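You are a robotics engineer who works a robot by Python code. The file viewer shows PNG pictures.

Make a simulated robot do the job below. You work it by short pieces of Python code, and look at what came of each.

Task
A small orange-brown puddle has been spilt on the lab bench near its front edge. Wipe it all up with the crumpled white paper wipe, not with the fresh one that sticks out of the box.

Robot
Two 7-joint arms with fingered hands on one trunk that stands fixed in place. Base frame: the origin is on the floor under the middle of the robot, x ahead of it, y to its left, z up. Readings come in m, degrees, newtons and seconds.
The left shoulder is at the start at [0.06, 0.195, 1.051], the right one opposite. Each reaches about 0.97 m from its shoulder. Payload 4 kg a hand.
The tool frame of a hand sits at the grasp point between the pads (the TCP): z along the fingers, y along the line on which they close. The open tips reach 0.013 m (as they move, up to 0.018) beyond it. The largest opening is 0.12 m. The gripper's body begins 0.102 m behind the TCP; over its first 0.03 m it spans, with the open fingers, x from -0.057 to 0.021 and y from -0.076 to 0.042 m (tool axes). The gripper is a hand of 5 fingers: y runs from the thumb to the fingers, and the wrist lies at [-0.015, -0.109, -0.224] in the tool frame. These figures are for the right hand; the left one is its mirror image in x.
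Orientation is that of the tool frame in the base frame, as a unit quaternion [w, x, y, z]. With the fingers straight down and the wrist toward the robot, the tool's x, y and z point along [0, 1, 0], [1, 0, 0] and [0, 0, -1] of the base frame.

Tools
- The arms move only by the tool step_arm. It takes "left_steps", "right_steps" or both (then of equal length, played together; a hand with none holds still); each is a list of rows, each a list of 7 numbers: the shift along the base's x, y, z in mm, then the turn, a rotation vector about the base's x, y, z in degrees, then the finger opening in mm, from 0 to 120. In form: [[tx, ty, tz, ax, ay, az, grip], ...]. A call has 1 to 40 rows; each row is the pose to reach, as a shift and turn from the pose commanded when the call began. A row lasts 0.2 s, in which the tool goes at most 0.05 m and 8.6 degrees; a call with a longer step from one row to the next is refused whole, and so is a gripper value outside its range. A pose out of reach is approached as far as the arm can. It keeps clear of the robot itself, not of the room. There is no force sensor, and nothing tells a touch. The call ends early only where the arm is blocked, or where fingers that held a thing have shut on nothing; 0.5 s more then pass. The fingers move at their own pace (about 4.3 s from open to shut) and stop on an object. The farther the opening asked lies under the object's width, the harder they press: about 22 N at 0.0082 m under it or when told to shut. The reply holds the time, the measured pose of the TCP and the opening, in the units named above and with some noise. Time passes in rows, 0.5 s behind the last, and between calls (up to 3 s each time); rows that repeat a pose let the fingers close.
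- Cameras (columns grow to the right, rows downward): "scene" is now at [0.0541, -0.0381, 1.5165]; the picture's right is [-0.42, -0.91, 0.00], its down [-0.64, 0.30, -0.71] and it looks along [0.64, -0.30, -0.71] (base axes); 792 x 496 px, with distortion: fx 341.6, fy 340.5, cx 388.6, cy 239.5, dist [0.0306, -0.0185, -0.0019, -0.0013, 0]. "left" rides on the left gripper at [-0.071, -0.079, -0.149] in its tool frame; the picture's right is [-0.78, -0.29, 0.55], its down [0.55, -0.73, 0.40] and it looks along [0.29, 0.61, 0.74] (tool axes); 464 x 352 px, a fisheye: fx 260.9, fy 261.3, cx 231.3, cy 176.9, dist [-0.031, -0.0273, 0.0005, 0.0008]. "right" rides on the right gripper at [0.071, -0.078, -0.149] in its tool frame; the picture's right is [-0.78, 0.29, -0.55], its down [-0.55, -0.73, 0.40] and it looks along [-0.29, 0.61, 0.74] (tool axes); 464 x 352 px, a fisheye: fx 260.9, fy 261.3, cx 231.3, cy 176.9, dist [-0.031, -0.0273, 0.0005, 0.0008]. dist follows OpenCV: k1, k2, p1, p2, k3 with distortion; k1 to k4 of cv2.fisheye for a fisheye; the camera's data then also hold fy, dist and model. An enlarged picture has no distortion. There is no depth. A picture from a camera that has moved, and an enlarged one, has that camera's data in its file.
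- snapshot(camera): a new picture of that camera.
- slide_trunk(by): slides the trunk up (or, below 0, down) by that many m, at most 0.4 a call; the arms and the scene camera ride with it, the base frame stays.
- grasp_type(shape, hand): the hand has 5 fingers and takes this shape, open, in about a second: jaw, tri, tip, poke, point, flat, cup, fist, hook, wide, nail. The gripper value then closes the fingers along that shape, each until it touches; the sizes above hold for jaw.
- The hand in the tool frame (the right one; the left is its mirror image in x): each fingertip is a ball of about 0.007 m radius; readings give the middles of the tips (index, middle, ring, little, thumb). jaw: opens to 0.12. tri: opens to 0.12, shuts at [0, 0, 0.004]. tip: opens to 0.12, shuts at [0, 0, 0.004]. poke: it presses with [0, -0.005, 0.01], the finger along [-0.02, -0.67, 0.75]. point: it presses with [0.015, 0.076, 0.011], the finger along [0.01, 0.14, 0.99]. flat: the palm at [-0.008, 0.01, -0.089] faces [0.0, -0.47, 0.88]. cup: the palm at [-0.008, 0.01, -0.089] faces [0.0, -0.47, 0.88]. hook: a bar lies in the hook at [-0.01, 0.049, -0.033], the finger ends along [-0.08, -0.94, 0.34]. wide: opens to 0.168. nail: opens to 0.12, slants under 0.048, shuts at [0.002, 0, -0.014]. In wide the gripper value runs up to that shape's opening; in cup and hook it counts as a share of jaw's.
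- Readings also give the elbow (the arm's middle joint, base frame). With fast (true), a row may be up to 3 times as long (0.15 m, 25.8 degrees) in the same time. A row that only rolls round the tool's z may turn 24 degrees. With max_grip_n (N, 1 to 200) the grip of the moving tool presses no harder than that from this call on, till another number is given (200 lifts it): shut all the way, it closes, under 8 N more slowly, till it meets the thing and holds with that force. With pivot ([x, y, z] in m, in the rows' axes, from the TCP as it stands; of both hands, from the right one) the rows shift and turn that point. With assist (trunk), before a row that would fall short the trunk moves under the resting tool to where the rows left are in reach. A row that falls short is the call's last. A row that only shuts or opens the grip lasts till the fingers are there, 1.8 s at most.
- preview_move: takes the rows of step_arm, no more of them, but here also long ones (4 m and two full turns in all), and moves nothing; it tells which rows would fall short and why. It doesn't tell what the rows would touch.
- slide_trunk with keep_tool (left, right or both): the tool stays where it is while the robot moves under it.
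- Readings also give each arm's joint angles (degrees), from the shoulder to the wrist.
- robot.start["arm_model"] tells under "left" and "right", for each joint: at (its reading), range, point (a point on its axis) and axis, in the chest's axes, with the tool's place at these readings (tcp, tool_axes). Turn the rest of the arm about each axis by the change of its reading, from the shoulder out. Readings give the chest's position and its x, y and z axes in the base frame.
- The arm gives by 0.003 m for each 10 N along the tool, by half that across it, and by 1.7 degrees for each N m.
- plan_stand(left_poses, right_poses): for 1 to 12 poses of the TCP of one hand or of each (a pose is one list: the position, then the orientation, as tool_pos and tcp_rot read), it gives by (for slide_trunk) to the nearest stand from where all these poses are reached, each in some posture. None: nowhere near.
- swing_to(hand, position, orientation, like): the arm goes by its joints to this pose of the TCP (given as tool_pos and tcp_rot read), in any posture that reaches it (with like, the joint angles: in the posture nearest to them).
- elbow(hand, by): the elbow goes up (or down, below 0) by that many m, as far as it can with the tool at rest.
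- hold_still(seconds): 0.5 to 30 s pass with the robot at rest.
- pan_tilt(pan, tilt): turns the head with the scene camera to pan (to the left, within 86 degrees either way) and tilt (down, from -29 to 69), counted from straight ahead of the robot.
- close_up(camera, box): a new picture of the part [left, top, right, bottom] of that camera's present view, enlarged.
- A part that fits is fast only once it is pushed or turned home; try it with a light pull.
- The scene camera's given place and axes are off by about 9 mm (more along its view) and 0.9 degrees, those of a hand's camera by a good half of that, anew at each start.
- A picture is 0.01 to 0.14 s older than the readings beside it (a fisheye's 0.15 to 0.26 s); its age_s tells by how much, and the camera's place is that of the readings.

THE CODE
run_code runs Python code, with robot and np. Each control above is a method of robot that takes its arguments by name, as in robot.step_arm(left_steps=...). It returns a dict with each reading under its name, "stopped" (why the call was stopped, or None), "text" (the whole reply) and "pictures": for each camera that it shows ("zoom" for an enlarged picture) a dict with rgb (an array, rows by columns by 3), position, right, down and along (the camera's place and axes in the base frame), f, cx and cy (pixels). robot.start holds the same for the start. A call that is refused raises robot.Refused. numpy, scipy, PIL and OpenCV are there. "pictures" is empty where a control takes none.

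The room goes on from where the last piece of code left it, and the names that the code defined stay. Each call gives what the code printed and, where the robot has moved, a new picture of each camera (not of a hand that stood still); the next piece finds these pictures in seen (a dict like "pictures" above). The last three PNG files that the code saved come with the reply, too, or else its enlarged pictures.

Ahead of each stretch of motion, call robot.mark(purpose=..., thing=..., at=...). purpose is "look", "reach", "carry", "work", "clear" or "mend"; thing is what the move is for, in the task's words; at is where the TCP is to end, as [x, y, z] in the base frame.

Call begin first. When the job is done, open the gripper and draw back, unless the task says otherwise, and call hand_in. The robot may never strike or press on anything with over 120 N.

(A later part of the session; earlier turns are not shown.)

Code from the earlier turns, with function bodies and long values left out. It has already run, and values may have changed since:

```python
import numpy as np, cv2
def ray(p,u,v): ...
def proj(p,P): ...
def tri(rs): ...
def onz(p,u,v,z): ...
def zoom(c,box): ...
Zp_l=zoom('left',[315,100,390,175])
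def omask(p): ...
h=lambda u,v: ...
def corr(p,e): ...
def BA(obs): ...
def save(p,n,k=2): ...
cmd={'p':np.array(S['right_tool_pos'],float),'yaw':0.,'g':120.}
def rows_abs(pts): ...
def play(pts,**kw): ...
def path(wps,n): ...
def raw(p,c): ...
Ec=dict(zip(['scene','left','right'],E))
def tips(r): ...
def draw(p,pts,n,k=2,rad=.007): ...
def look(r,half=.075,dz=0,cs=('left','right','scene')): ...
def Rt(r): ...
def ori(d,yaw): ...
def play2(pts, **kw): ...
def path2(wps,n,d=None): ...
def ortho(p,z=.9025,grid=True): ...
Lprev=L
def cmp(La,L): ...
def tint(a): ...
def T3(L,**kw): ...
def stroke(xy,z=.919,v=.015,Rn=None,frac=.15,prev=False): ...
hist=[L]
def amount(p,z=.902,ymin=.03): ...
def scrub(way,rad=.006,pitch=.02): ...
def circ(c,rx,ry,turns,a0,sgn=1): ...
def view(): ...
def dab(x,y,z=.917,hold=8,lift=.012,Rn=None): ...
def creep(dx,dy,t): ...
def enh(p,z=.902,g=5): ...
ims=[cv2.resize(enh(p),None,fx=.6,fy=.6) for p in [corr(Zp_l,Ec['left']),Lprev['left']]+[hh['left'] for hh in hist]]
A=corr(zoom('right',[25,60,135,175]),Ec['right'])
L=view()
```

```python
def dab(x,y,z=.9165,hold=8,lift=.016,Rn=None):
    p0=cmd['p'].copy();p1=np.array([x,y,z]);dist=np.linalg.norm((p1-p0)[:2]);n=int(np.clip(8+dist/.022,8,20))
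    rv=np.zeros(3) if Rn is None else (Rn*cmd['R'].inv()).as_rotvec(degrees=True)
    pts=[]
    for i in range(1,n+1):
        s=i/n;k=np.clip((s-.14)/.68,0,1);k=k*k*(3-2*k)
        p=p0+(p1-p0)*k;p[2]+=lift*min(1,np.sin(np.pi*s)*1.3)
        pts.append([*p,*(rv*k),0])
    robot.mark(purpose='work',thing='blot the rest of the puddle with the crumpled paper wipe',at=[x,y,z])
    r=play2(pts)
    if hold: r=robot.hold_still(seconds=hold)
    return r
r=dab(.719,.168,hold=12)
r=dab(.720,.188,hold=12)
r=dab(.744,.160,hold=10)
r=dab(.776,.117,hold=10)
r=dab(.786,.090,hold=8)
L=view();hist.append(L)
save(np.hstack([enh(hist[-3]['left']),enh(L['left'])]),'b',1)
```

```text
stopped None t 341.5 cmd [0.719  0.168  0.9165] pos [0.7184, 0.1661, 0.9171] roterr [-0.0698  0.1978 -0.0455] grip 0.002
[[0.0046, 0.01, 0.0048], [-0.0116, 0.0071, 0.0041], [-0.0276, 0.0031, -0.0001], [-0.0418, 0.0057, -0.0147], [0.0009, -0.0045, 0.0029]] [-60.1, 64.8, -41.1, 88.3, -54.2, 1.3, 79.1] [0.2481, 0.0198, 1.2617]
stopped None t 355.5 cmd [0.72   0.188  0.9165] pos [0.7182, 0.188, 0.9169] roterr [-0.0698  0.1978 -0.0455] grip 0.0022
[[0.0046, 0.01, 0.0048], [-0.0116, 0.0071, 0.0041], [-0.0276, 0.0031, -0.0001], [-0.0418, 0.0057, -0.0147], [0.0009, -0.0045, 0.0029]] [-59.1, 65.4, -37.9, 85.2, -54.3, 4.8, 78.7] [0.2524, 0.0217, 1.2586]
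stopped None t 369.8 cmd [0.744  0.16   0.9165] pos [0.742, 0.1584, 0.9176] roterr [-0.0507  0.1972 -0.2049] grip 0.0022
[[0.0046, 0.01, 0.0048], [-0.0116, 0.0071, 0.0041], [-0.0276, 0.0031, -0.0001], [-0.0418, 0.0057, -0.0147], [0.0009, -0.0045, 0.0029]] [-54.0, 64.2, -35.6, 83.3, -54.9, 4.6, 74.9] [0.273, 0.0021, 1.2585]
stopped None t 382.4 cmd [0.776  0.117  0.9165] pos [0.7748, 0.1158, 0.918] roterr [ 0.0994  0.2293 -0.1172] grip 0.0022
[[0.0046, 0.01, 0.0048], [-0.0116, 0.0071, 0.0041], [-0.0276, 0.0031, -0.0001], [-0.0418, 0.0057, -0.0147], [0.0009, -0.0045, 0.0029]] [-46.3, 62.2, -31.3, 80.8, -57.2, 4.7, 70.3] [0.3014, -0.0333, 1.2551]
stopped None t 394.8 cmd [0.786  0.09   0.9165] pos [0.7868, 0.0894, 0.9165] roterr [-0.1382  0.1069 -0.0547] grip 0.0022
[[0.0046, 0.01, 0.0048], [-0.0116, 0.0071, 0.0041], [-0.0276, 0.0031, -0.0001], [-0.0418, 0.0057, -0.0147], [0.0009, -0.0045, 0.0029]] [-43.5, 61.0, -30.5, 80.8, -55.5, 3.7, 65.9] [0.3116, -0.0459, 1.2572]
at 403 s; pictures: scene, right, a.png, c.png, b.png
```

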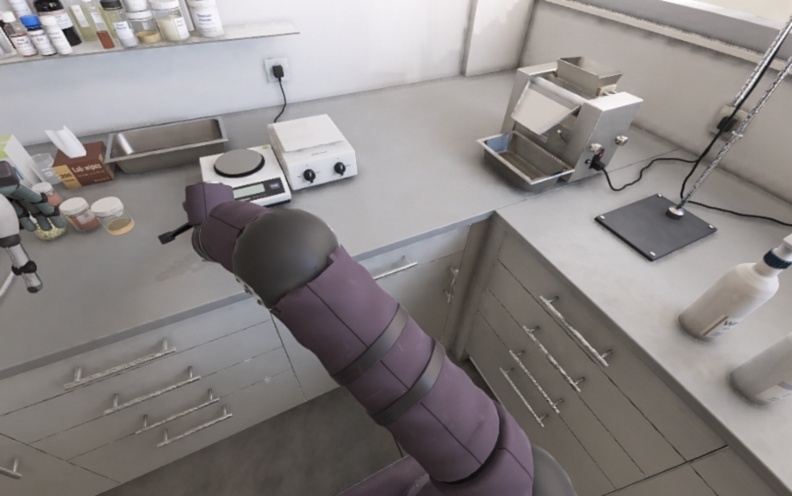

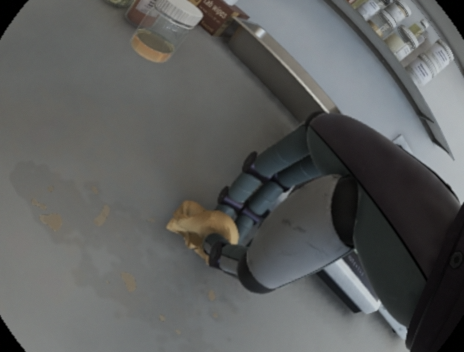

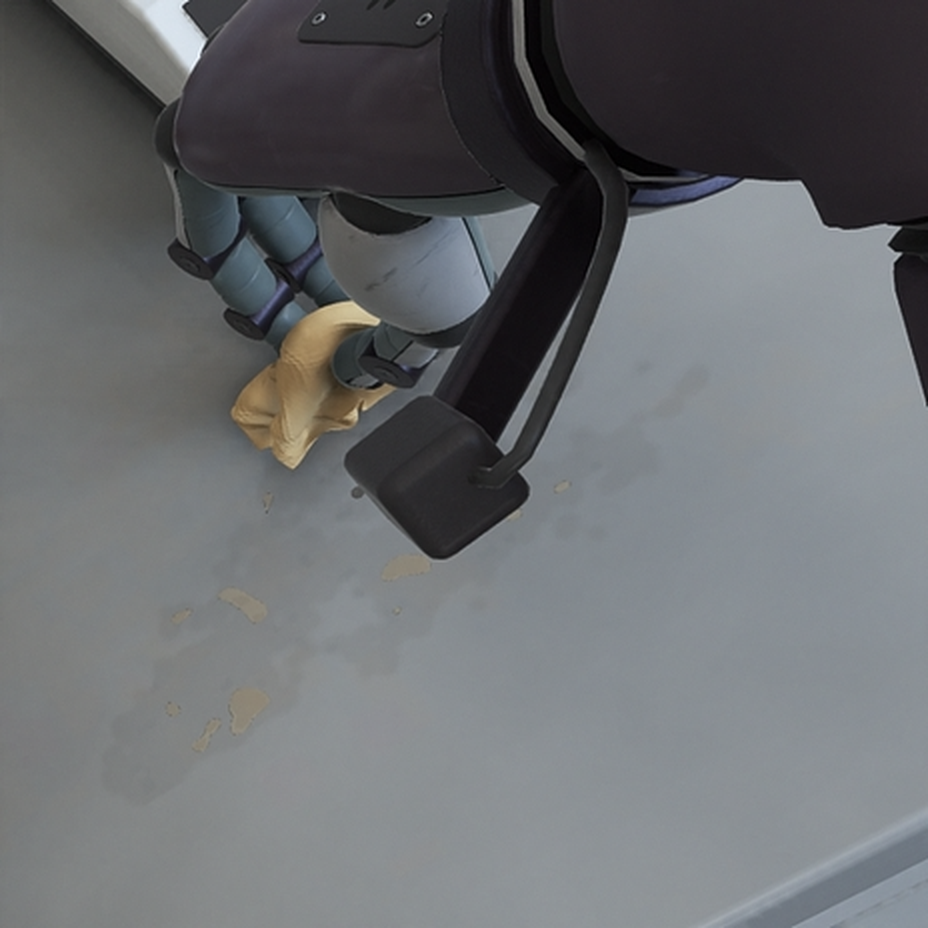

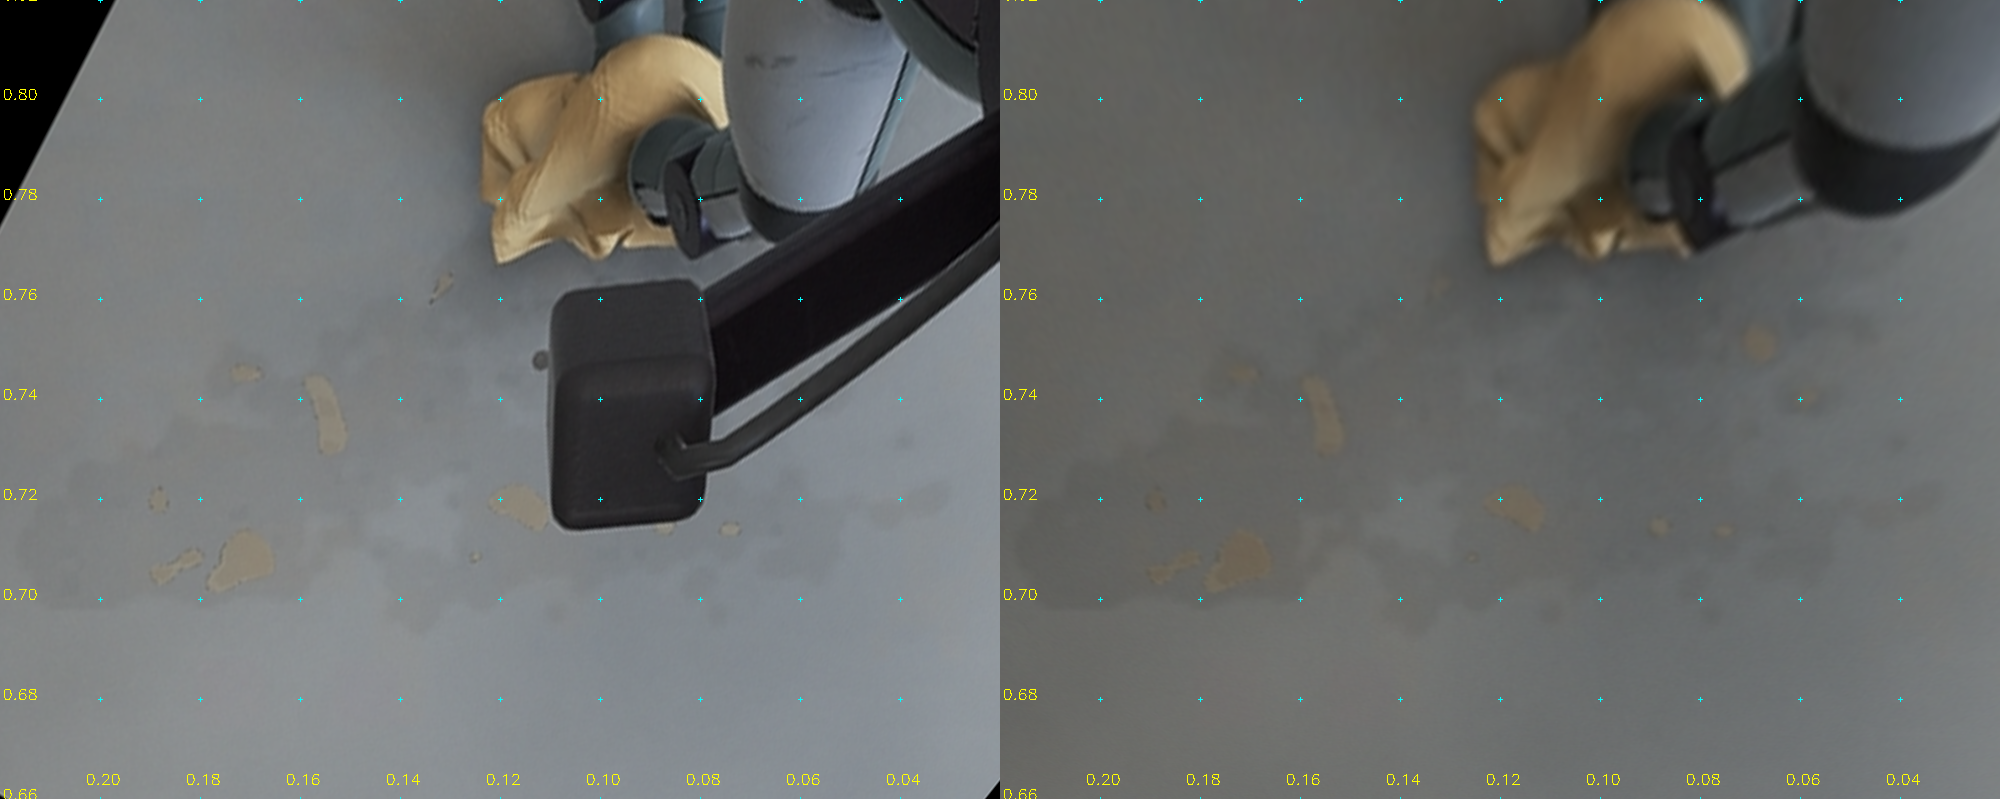

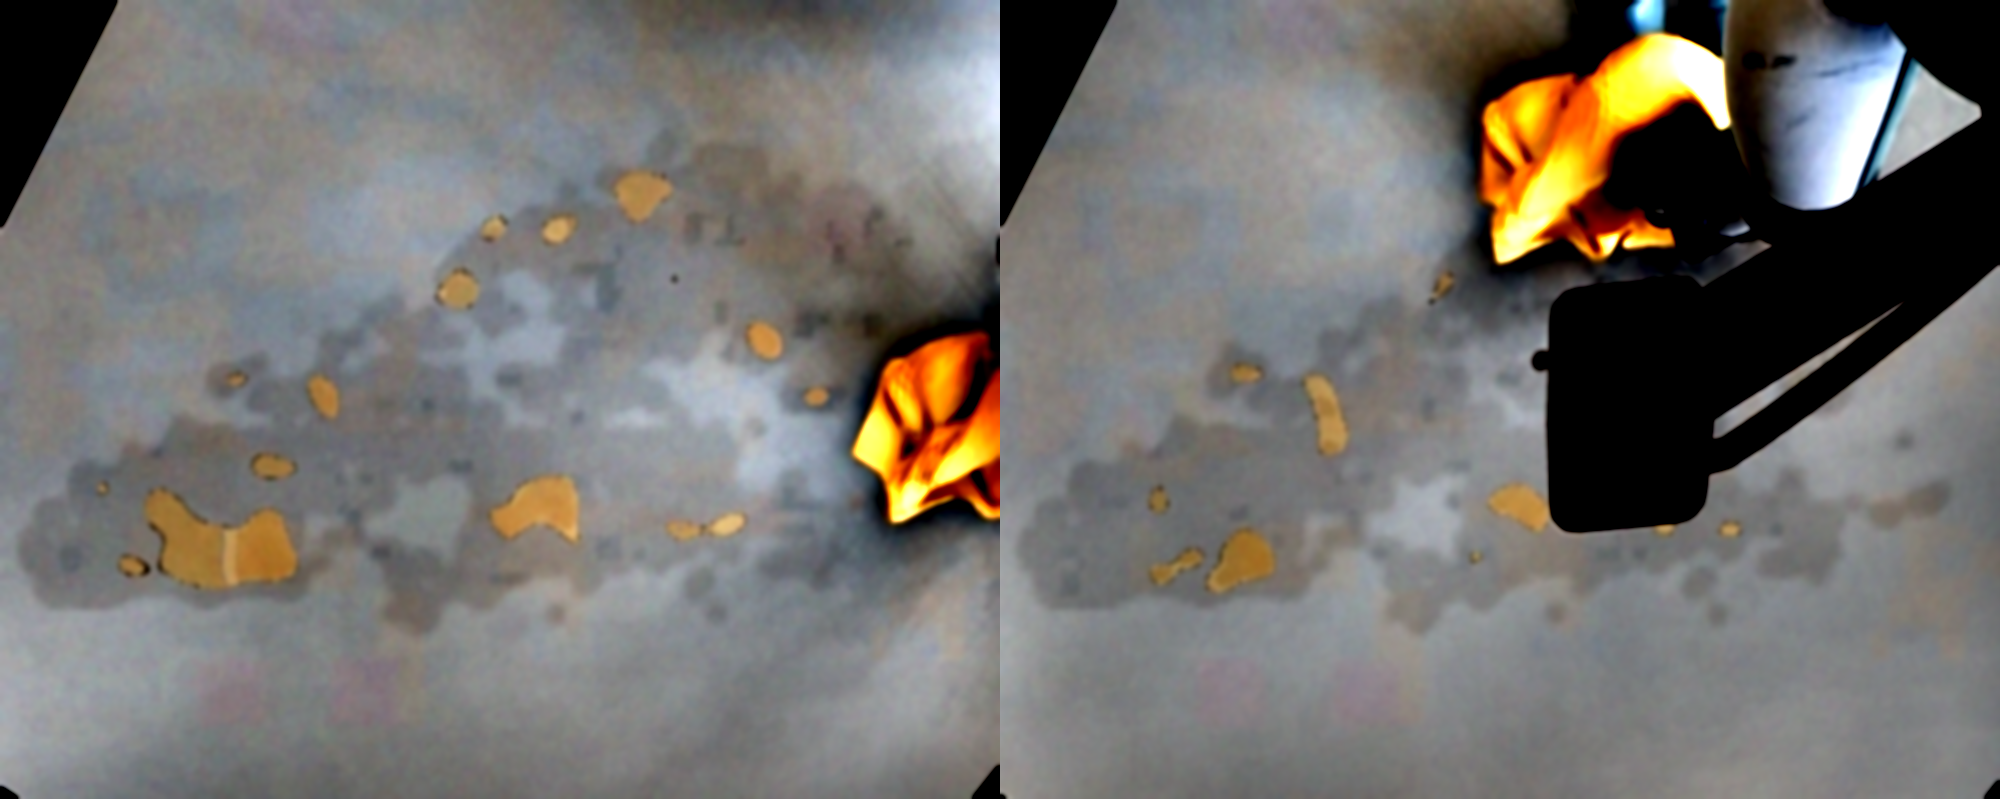

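```python
r=dab(.754,.052,hold=0,Rn=ori((-.11,-.23,.97),16))
r=stroke([(.759,.078)],z=.9165,v=.0035)
r=dab(.723,.068,hold=0)
r=stroke([(.723,.095),(.726,.135)],z=.9165,v=.0035)
r=dab(.716,.162,hold=0)
r=stroke([(.715,.20)],z=.9165,v=.0025)
r=dab(.743,.145,hold=0)
r=stroke([(.748,.18)],z=.9165,v=.003)
r=dab(.772,.12,hold=0)
L=view();hist.append(L)
save(np.hstack([enh(hist[-2]['right'],.901),enh(L['right'],.901)]),'b',1)
```

```text
stopped None t 405.2 cmd [0.754  0.052  0.9165] pos [0.7535, 0.0506, 0.9165] roterr [-0.2757  0.1279 -0.0328] grip 0.0022
[[0.0046, 0.01, 0.0048], [-0.0116, 0.0071, 0.0041], [-0.0276, 0.0031, -0.0001], [-0.0418, 0.0057, -0.0147], [0.0009, -0.0045, 0.0029]] [-44.2, 54.6, -34.2, 93.0, -48.9, -8.6, 62.3] [0.2927, -0.07, 1.2859]
stopped None t 413.2 cmd [0.759  0.078  0.9165] pos [0.7578, 0.0763, 0.9175] roterr [-0.2757  0.1279 -0.0328] grip 0.0022
[[0.0046, 0.01, 0.0048], [-0.0116, 0.0071, 0.0041], [-0.0276, 0.0031, -0.0001], [-0.0418, 0.0057, -0.0147], [0.0009, -0.0045, 0.0029]] [-44.3, 56.3, -32.3, 89.8, -48.7, -5.9, 63.1] [0.2953, -0.0637, 1.2814]
stopped None t 415.4 cmd [0.723  0.068  0.9165] pos [0.7215, 0.0676, 0.9176] roterr [-0.2757  0.1279 -0.0328] grip 0.0022
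[[0.0046, 0.01, 0.0048], [-0.0116, 0.0071, 0.0041], [-0.0276, 0.0031, -0.0001], [-0.0418, 0.0057, -0.0147], [0.0009, -0.0045, 0.0029]] [-52.5, 55.3, -40.5, 98.6, -43.2, -11.5, 62.2] [0.2653, -0.0403, 1.2944]
stopped None t 422.0 cmd [0.723  0.0903 0.9165] pos [0.7225, 0.0884, 0.917] roterr [-0.2757  0.1279 -0.0328] grip 0.0022
[[0.0046, 0.01, 0.0048], [-0.0116, 0.0071, 0.0041], [-0.0276, 0.0031, -0.0001], [-0.0418, 0.0057, -0.0147], [0.0009, -0.0045, 0.0029]] [-53.3, 56.8, -39.6, 96.6, -42.1, -9.7, 62.8] [0.2663, -0.0326, 1.2876]
stopped None t 429.0 cmd [0.7237 0.1129 0.9165] pos [0.7222, 0.1128, 0.9174] roterr [-0.2757  0.1279 -0.0328] grip 0.0022
[[0.0046, 0.01, 0.0048], [-0.0116, 0.0071, 0.0041], [-0.0276, 0.0031, -0.0001], [-0.0418, 0.0057, -0.0147], [0.0009, -0.0045, 0.0029]] [-54.2, 58.5, -38.6, 94.0, -41.0, -7.6, 63.5] [0.264, -0.024, 1.2838]
stopped None t 435.8 cmd [0.726  0.135  0.9165] pos [0.7249, 0.1354, 0.9168] roterr [-0.2757  0.1279 -0.0328] grip 0.0022
[[0.0046, 0.01, 0.0048], [-0.0116, 0.0071, 0.0041], [-0.0276, 0.0031, -0.0001], [-0.0418, 0.0057, -0.0147], [0.0009, -0.0045, 0.0029]] [-54.0, 59.9, -36.7, 90.8, -40.9, -4.9, 64.1] [0.2641, -0.0166, 1.2786]
stopped None t 438.1 cmd [0.716  0.162  0.9165] pos [0.7164, 0.1612, 0.918] roterr [-0.2726  0.1422 -0.1235] grip 0.0022
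[[0.0046, 0.01, 0.0048], [-0.0116, 0.0071, 0.0041], [-0.0276, 0.0031, -0.0001], [-0.0418, 0.0057, -0.0147], [0.0009, -0.0045, 0.0029]] [-56.5, 61.5, -36.9, 89.3, -38.9, -3.0, 64.9] [0.2586, -0.0018, 1.2697]
stopped None t 446.0 cmd [0.7155 0.1813 0.9165] pos [0.7142, 0.1807, 0.9182] roterr [-0.2757  0.1279 -0.0328] grip 0.0022
[[0.0046, 0.01, 0.0048], [-0.0116, 0.0071, 0.0041], [-0.0276, 0.0031, -0.0001], [-0.0418, 0.0057, -0.0147], [0.0009, -0.0045, 0.0029]] [-57.1, 62.8, -36.1, 87.2, -38.3, -1.3, 65.4] [0.2561, 0.0087, 1.266]
stopped None t 453.9 cmd [0.715  0.2    0.9165] pos [0.7125, 0.1995, 0.918] roterr [-0.2757  0.1279 -0.0328] grip 0.0022
[[0.0046, 0.01, 0.0048], [-0.0116, 0.0071, 0.0041], [-0.0276, 0.0031, -0.0001], [-0.0418, 0.0057, -0.0147], [0.0009, -0.0045, 0.0029]] [-57.4, 64.0, -35.0, 84.7, -37.9, 0.8, 65.9] [0.2565, 0.0118, 1.2644]
stopped None t 456.6 cmd [0.743  0.145  0.9165] pos [0.7418, 0.1433, 0.9164] roterr [-0.2757  0.1279 -0.0328] grip 0.0022
[[0.0046, 0.01, 0.0048], [-0.0116, 0.0071, 0.0041], [-0.0276, 0.0031, -0.0001], [-0.0418, 0.0057, -0.0147], [0.0009, -0.0045, 0.0029]] [-50.1, 60.6, -32.1, 85.3, -39.9, -1.0, 60.7] [0.2826, -0.0243, 1.267]
stopped None t 462.9 cmd [0.7455 0.1628 0.9165] pos [0.7451, 0.1619, 0.9167] roterr [-0.2757  0.1279 -0.0328] grip 0.0022
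[[0.0046, 0.01, 0.0048], [-0.0116, 0.0071, 0.0041], [-0.0276, 0.0031, -0.0001], [-0.0418, 0.0057, -0.0147], [0.0009, -0.0045, 0.0029]] [-49.9, 62.1, -30.5, 82.2, -39.9, 1.3, 61.2] [0.2827, -0.0191, 1.258]
stopped None t 469.1 cmd [0.748  0.18   0.9165] pos [0.7475, 0.1795, 0.9174] roterr [-0.2757  0.1279 -0.0328] grip 0.0022
[[0.0046, 0.01, 0.0048], [-0.0116, 0.0071, 0.0041], [-0.0276, 0.0031, -0.0001], [-0.0418, 0.0057, -0.0147], [0.0009, -0.0045, 0.0029]] [-49.6, 63.5, -29.0, 79.2, -40.0, 3.6, 61.5] [0.2893, -0.0145, 1.2552]
stopped None t 471.9 cmd [0.772  0.12   0.9165] pos [0.7715, 0.118, 0.9167] roterr [-0.2757  0.1279 -0.0328] grip 0.0022
[[0.0046, 0.01, 0.0048], [-0.0116, 0.0071, 0.0041], [-0.0276, 0.0031, -0.0001], [-0.0418, 0.0057, -0.0147], [0.0009, -0.0045, 0.0029]] [-42.1, 59.4, -26.2, 81.8, -48.1, 0.7, 62.1] [0.307, -0.0547, 1.2613]
at 472 s; pictures: scene, right, a.png, c.png, b.png
```

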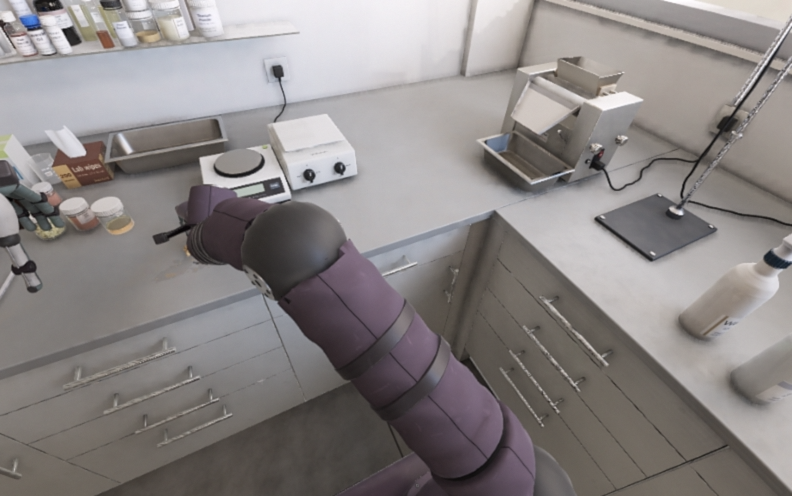

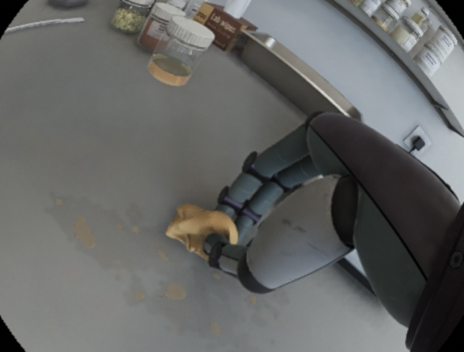

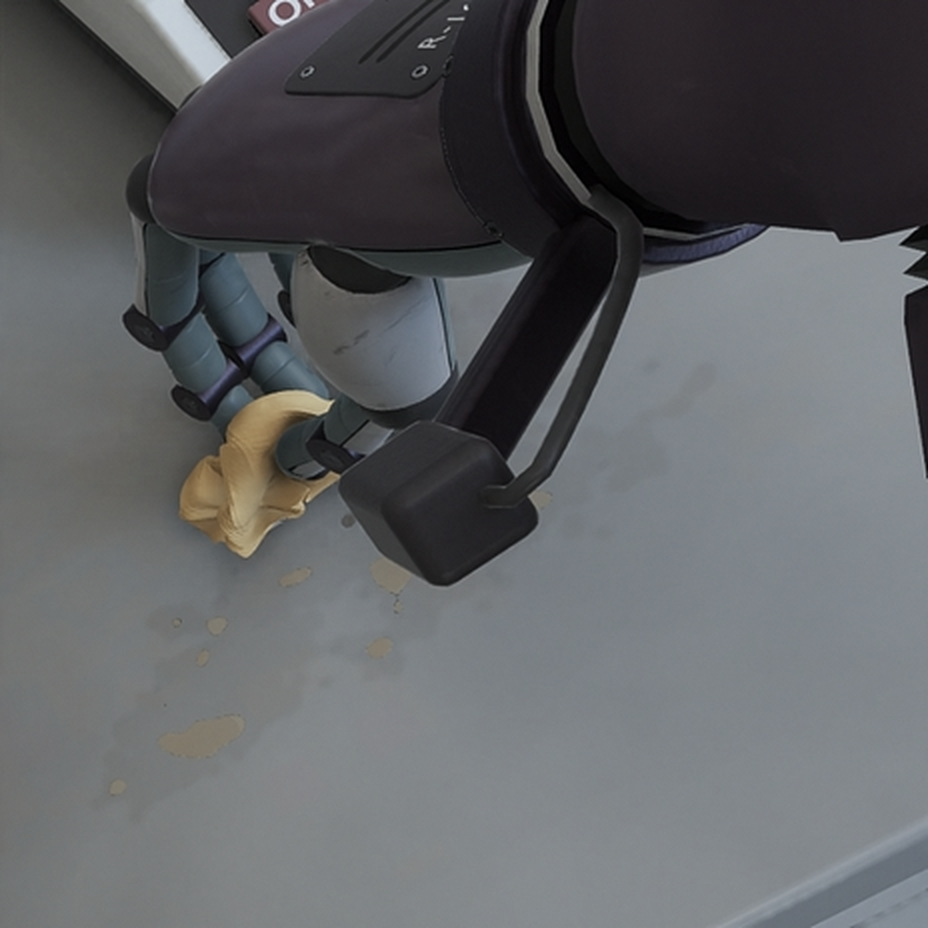

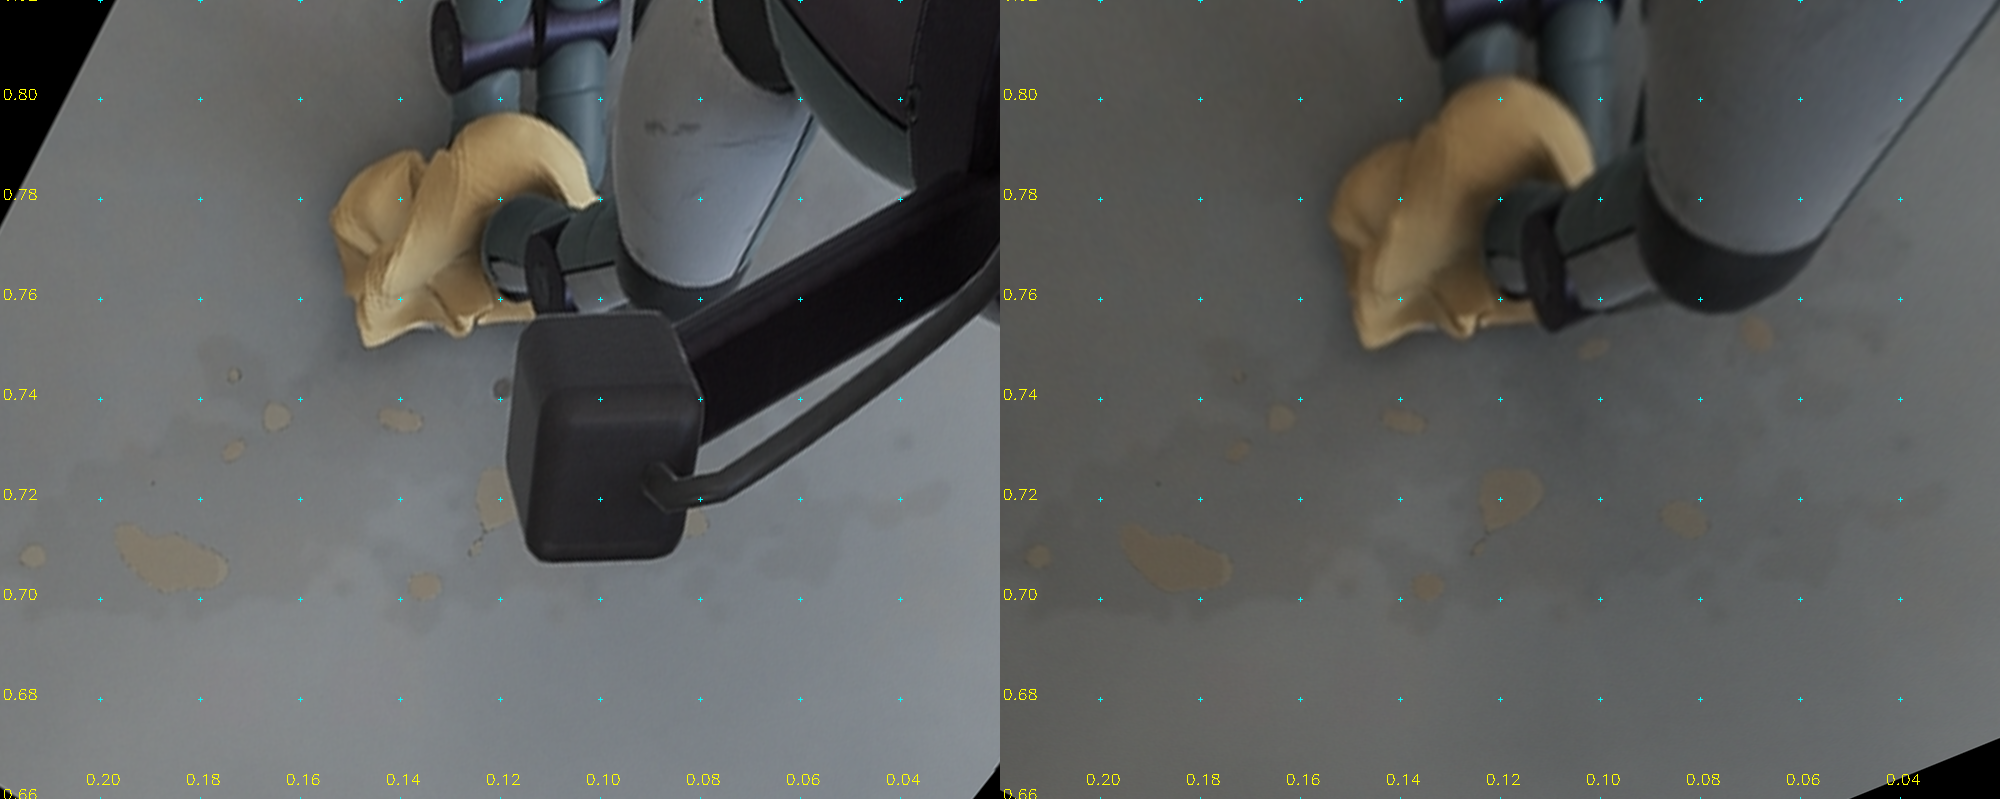

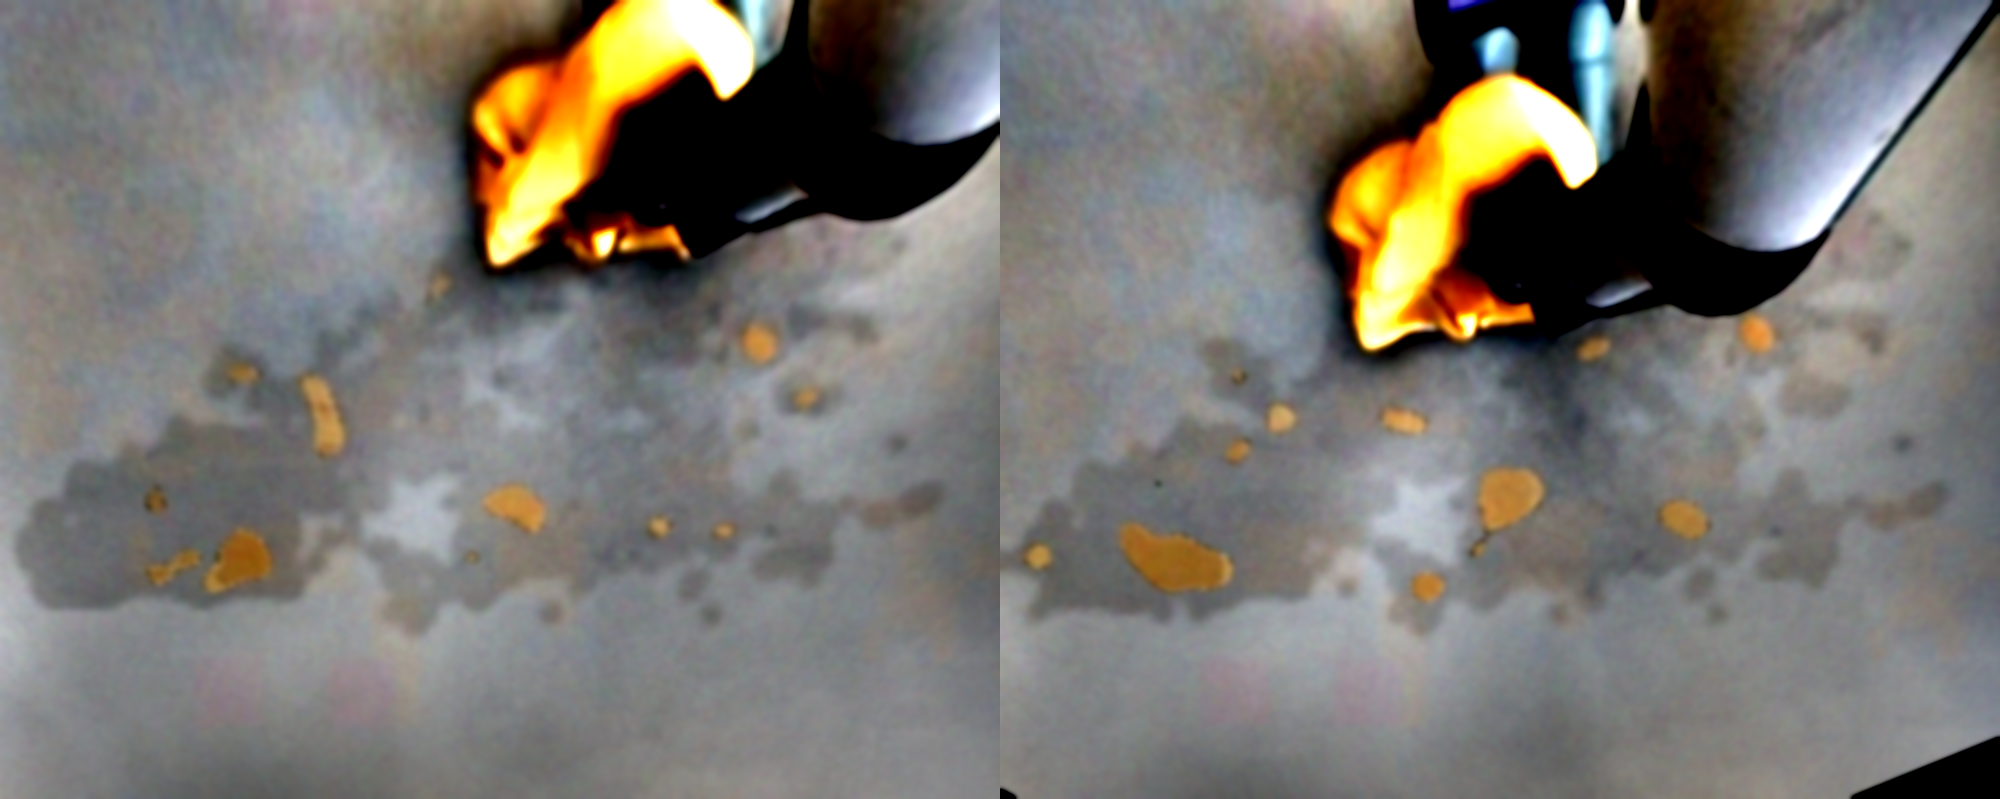

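```python
r=dab(.716,.195,z=.915,hold=0,Rn=ori((-.02,-.15,.99),16))
for z in (.9135,.912):
    r=play2([[.716,.195,z,0,0,0,0]])
    if r['right_tool_pos'][2]-z>.0025: break
L=look(r,half=.05,cs=('left','right'))
```

```text
stopped None t 474.8 cmd [0.716 0.195 0.915] pos [0.7157, 0.1947, 0.916] roterr [-0.0834  0.0897  0.0504] grip 0.0022
[[0.0046, 0.01, 0.0048], [-0.0116, 0.0071, 0.0041], [-0.0276, 0.0031, -0.0001], [-0.0418, 0.0057, -0.0147], [0.0009, -0.0045, 0.0029]] [-50.4, 61.5, -23.6, 80.2, -47.3, 13.6, 64.5] [0.2777, -0.014, 1.2617]
stopped None t 475.4 cmd [0.716  0.195  0.9135] pos [0.7151, 0.1952, 0.9146] roterr [-0.0834  0.0897  0.0504] grip 0.0022
[[0.0046, 0.01, 0.0048], [-0.0108, 0.0066, 0.0028], [-0.0276, 0.0031, -0.0001], [-0.0418, 0.0057, -0.0147], [0.0009, -0.0045, 0.0029]] [-50.5, 61.7, -23.8, 80.1, -47.3, 13.4, 64.7] [0.2806, -0.0147, 1.2627]
stopped None t 475.9 cmd [0.716 0.195 0.912] pos [0.7149, 0.1954, 0.9142] roterr [-0.0609 -0.0702  0.0471] grip 0.0022
[[0.0046, 0.01, 0.0048], [-0.0108, 0.0066, 0.0028], [-0.0276, 0.0031, -0.0001], [-0.0418, 0.0057, -0.0147], [0.0009, -0.0045, 0.0029]] [-50.6, 61.8, -23.9, 80.2, -47.3, 13.4, 64.8] [0.2788, -0.0149, 1.2619]
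at 476 s; pictures: scene, right, a.png, b.png
```

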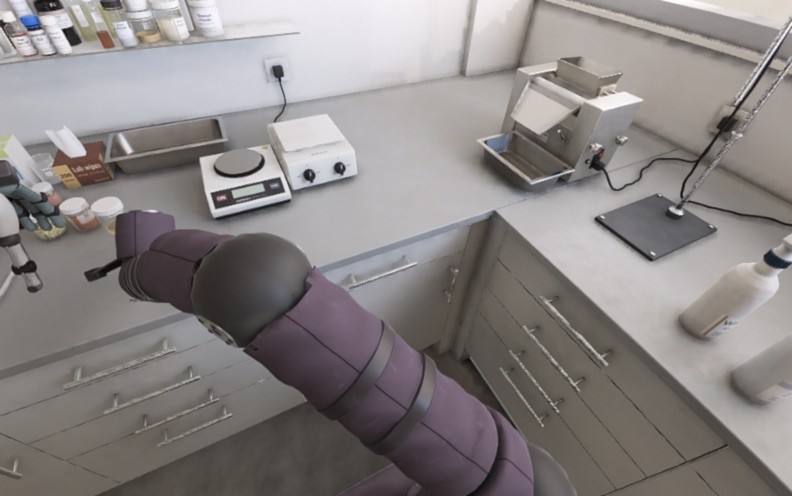

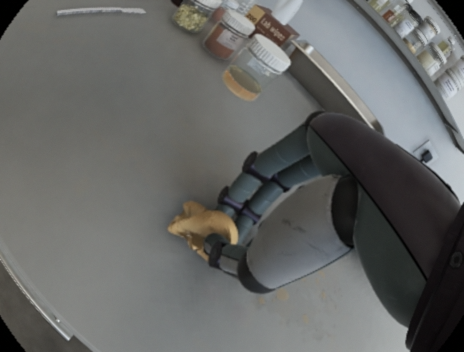

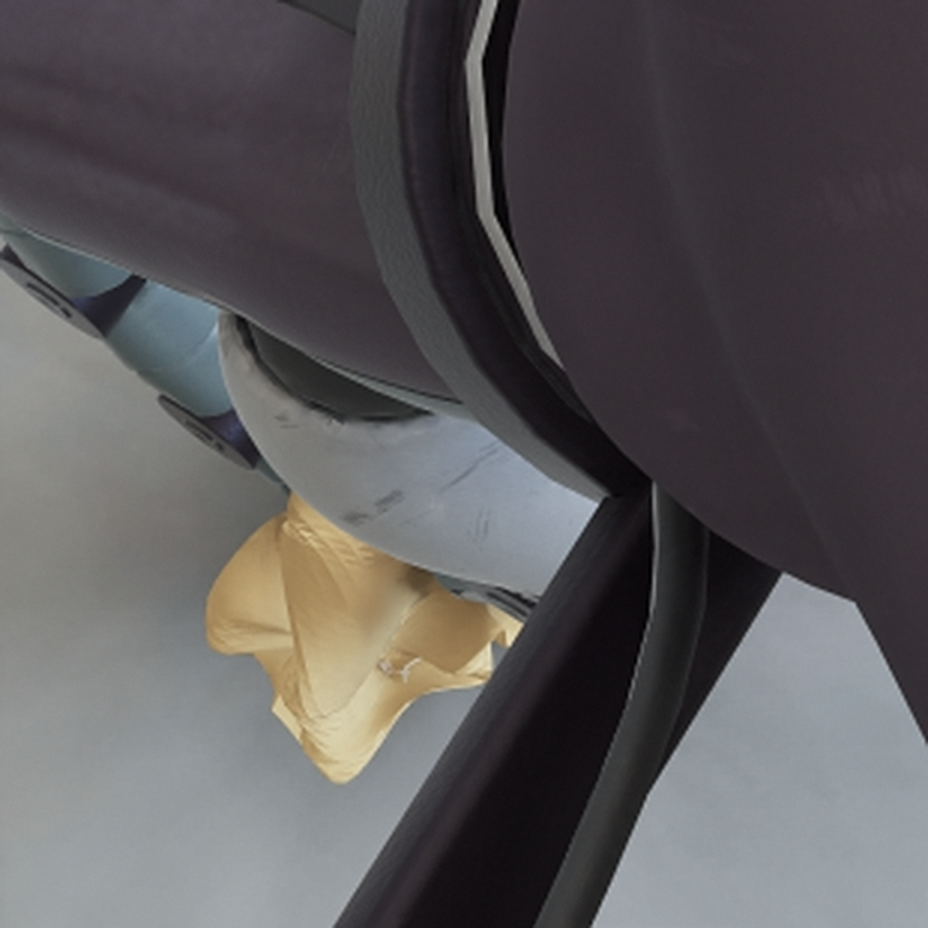

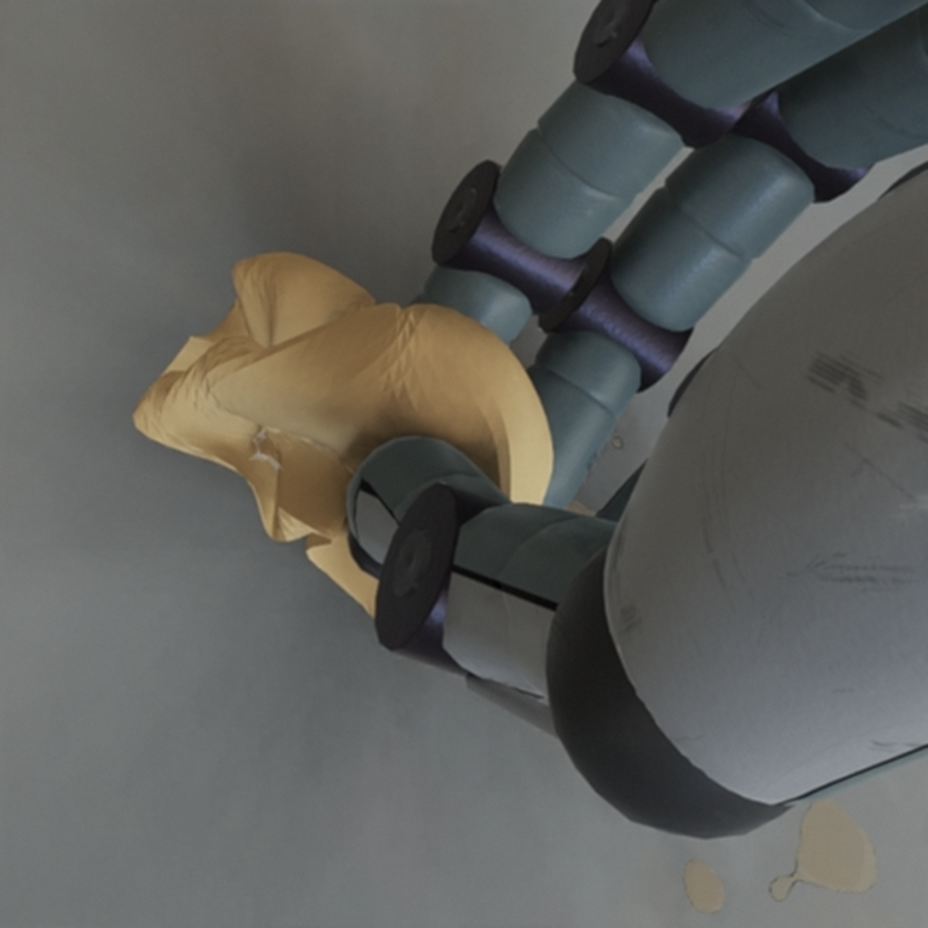

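```python
r=stroke([(.714,.17),(.72,.135),(.725,.11),(.724,.07),(.726,.05)],z=.9125,v=.012)
L=view();hist.append(L)
save(np.hstack([enh(hist[-2]['right'],.901),enh(L['left'])]),'b',1)
```

```text
stopped None t 482.4 cmd [0.7233 0.1217 0.9125] pos [0.722, 0.1207, 0.9133] roterr [-0.0609 -0.0702  0.0471] grip 0.0022
[[0.0046, 0.01, 0.0048], [-0.011, 0.0061, 0.004], [-0.0276, 0.0031, -0.0001], [-0.0418, 0.0057, -0.0147], [0.0009, -0.0045, 0.0029]] [-48.9, 56.7, -28.5, 88.7, -47.0, 5.9, 61.5] [0.2771, -0.0444, 1.2837]
stopped None t 488.7 cmd [0.726  0.05   0.9125] pos [0.7246, 0.0506, 0.9134] roterr [-0.0609 -0.0702  0.0471] grip 0.0022
[[0.0046, 0.01, 0.0048], [-0.011, 0.0061, 0.004], [-0.0276, 0.0031, -0.0001], [-0.0418, 0.0057, -0.0147], [0.0009, -0.0045, 0.0029]] [-45.8, 51.8, -31.2, 95.5, -47.1, 0.2, 56.8] [0.2808, -0.0728, 1.2987]
at 489 s; pictures: scene, right, a.png, c.png, b.png
```

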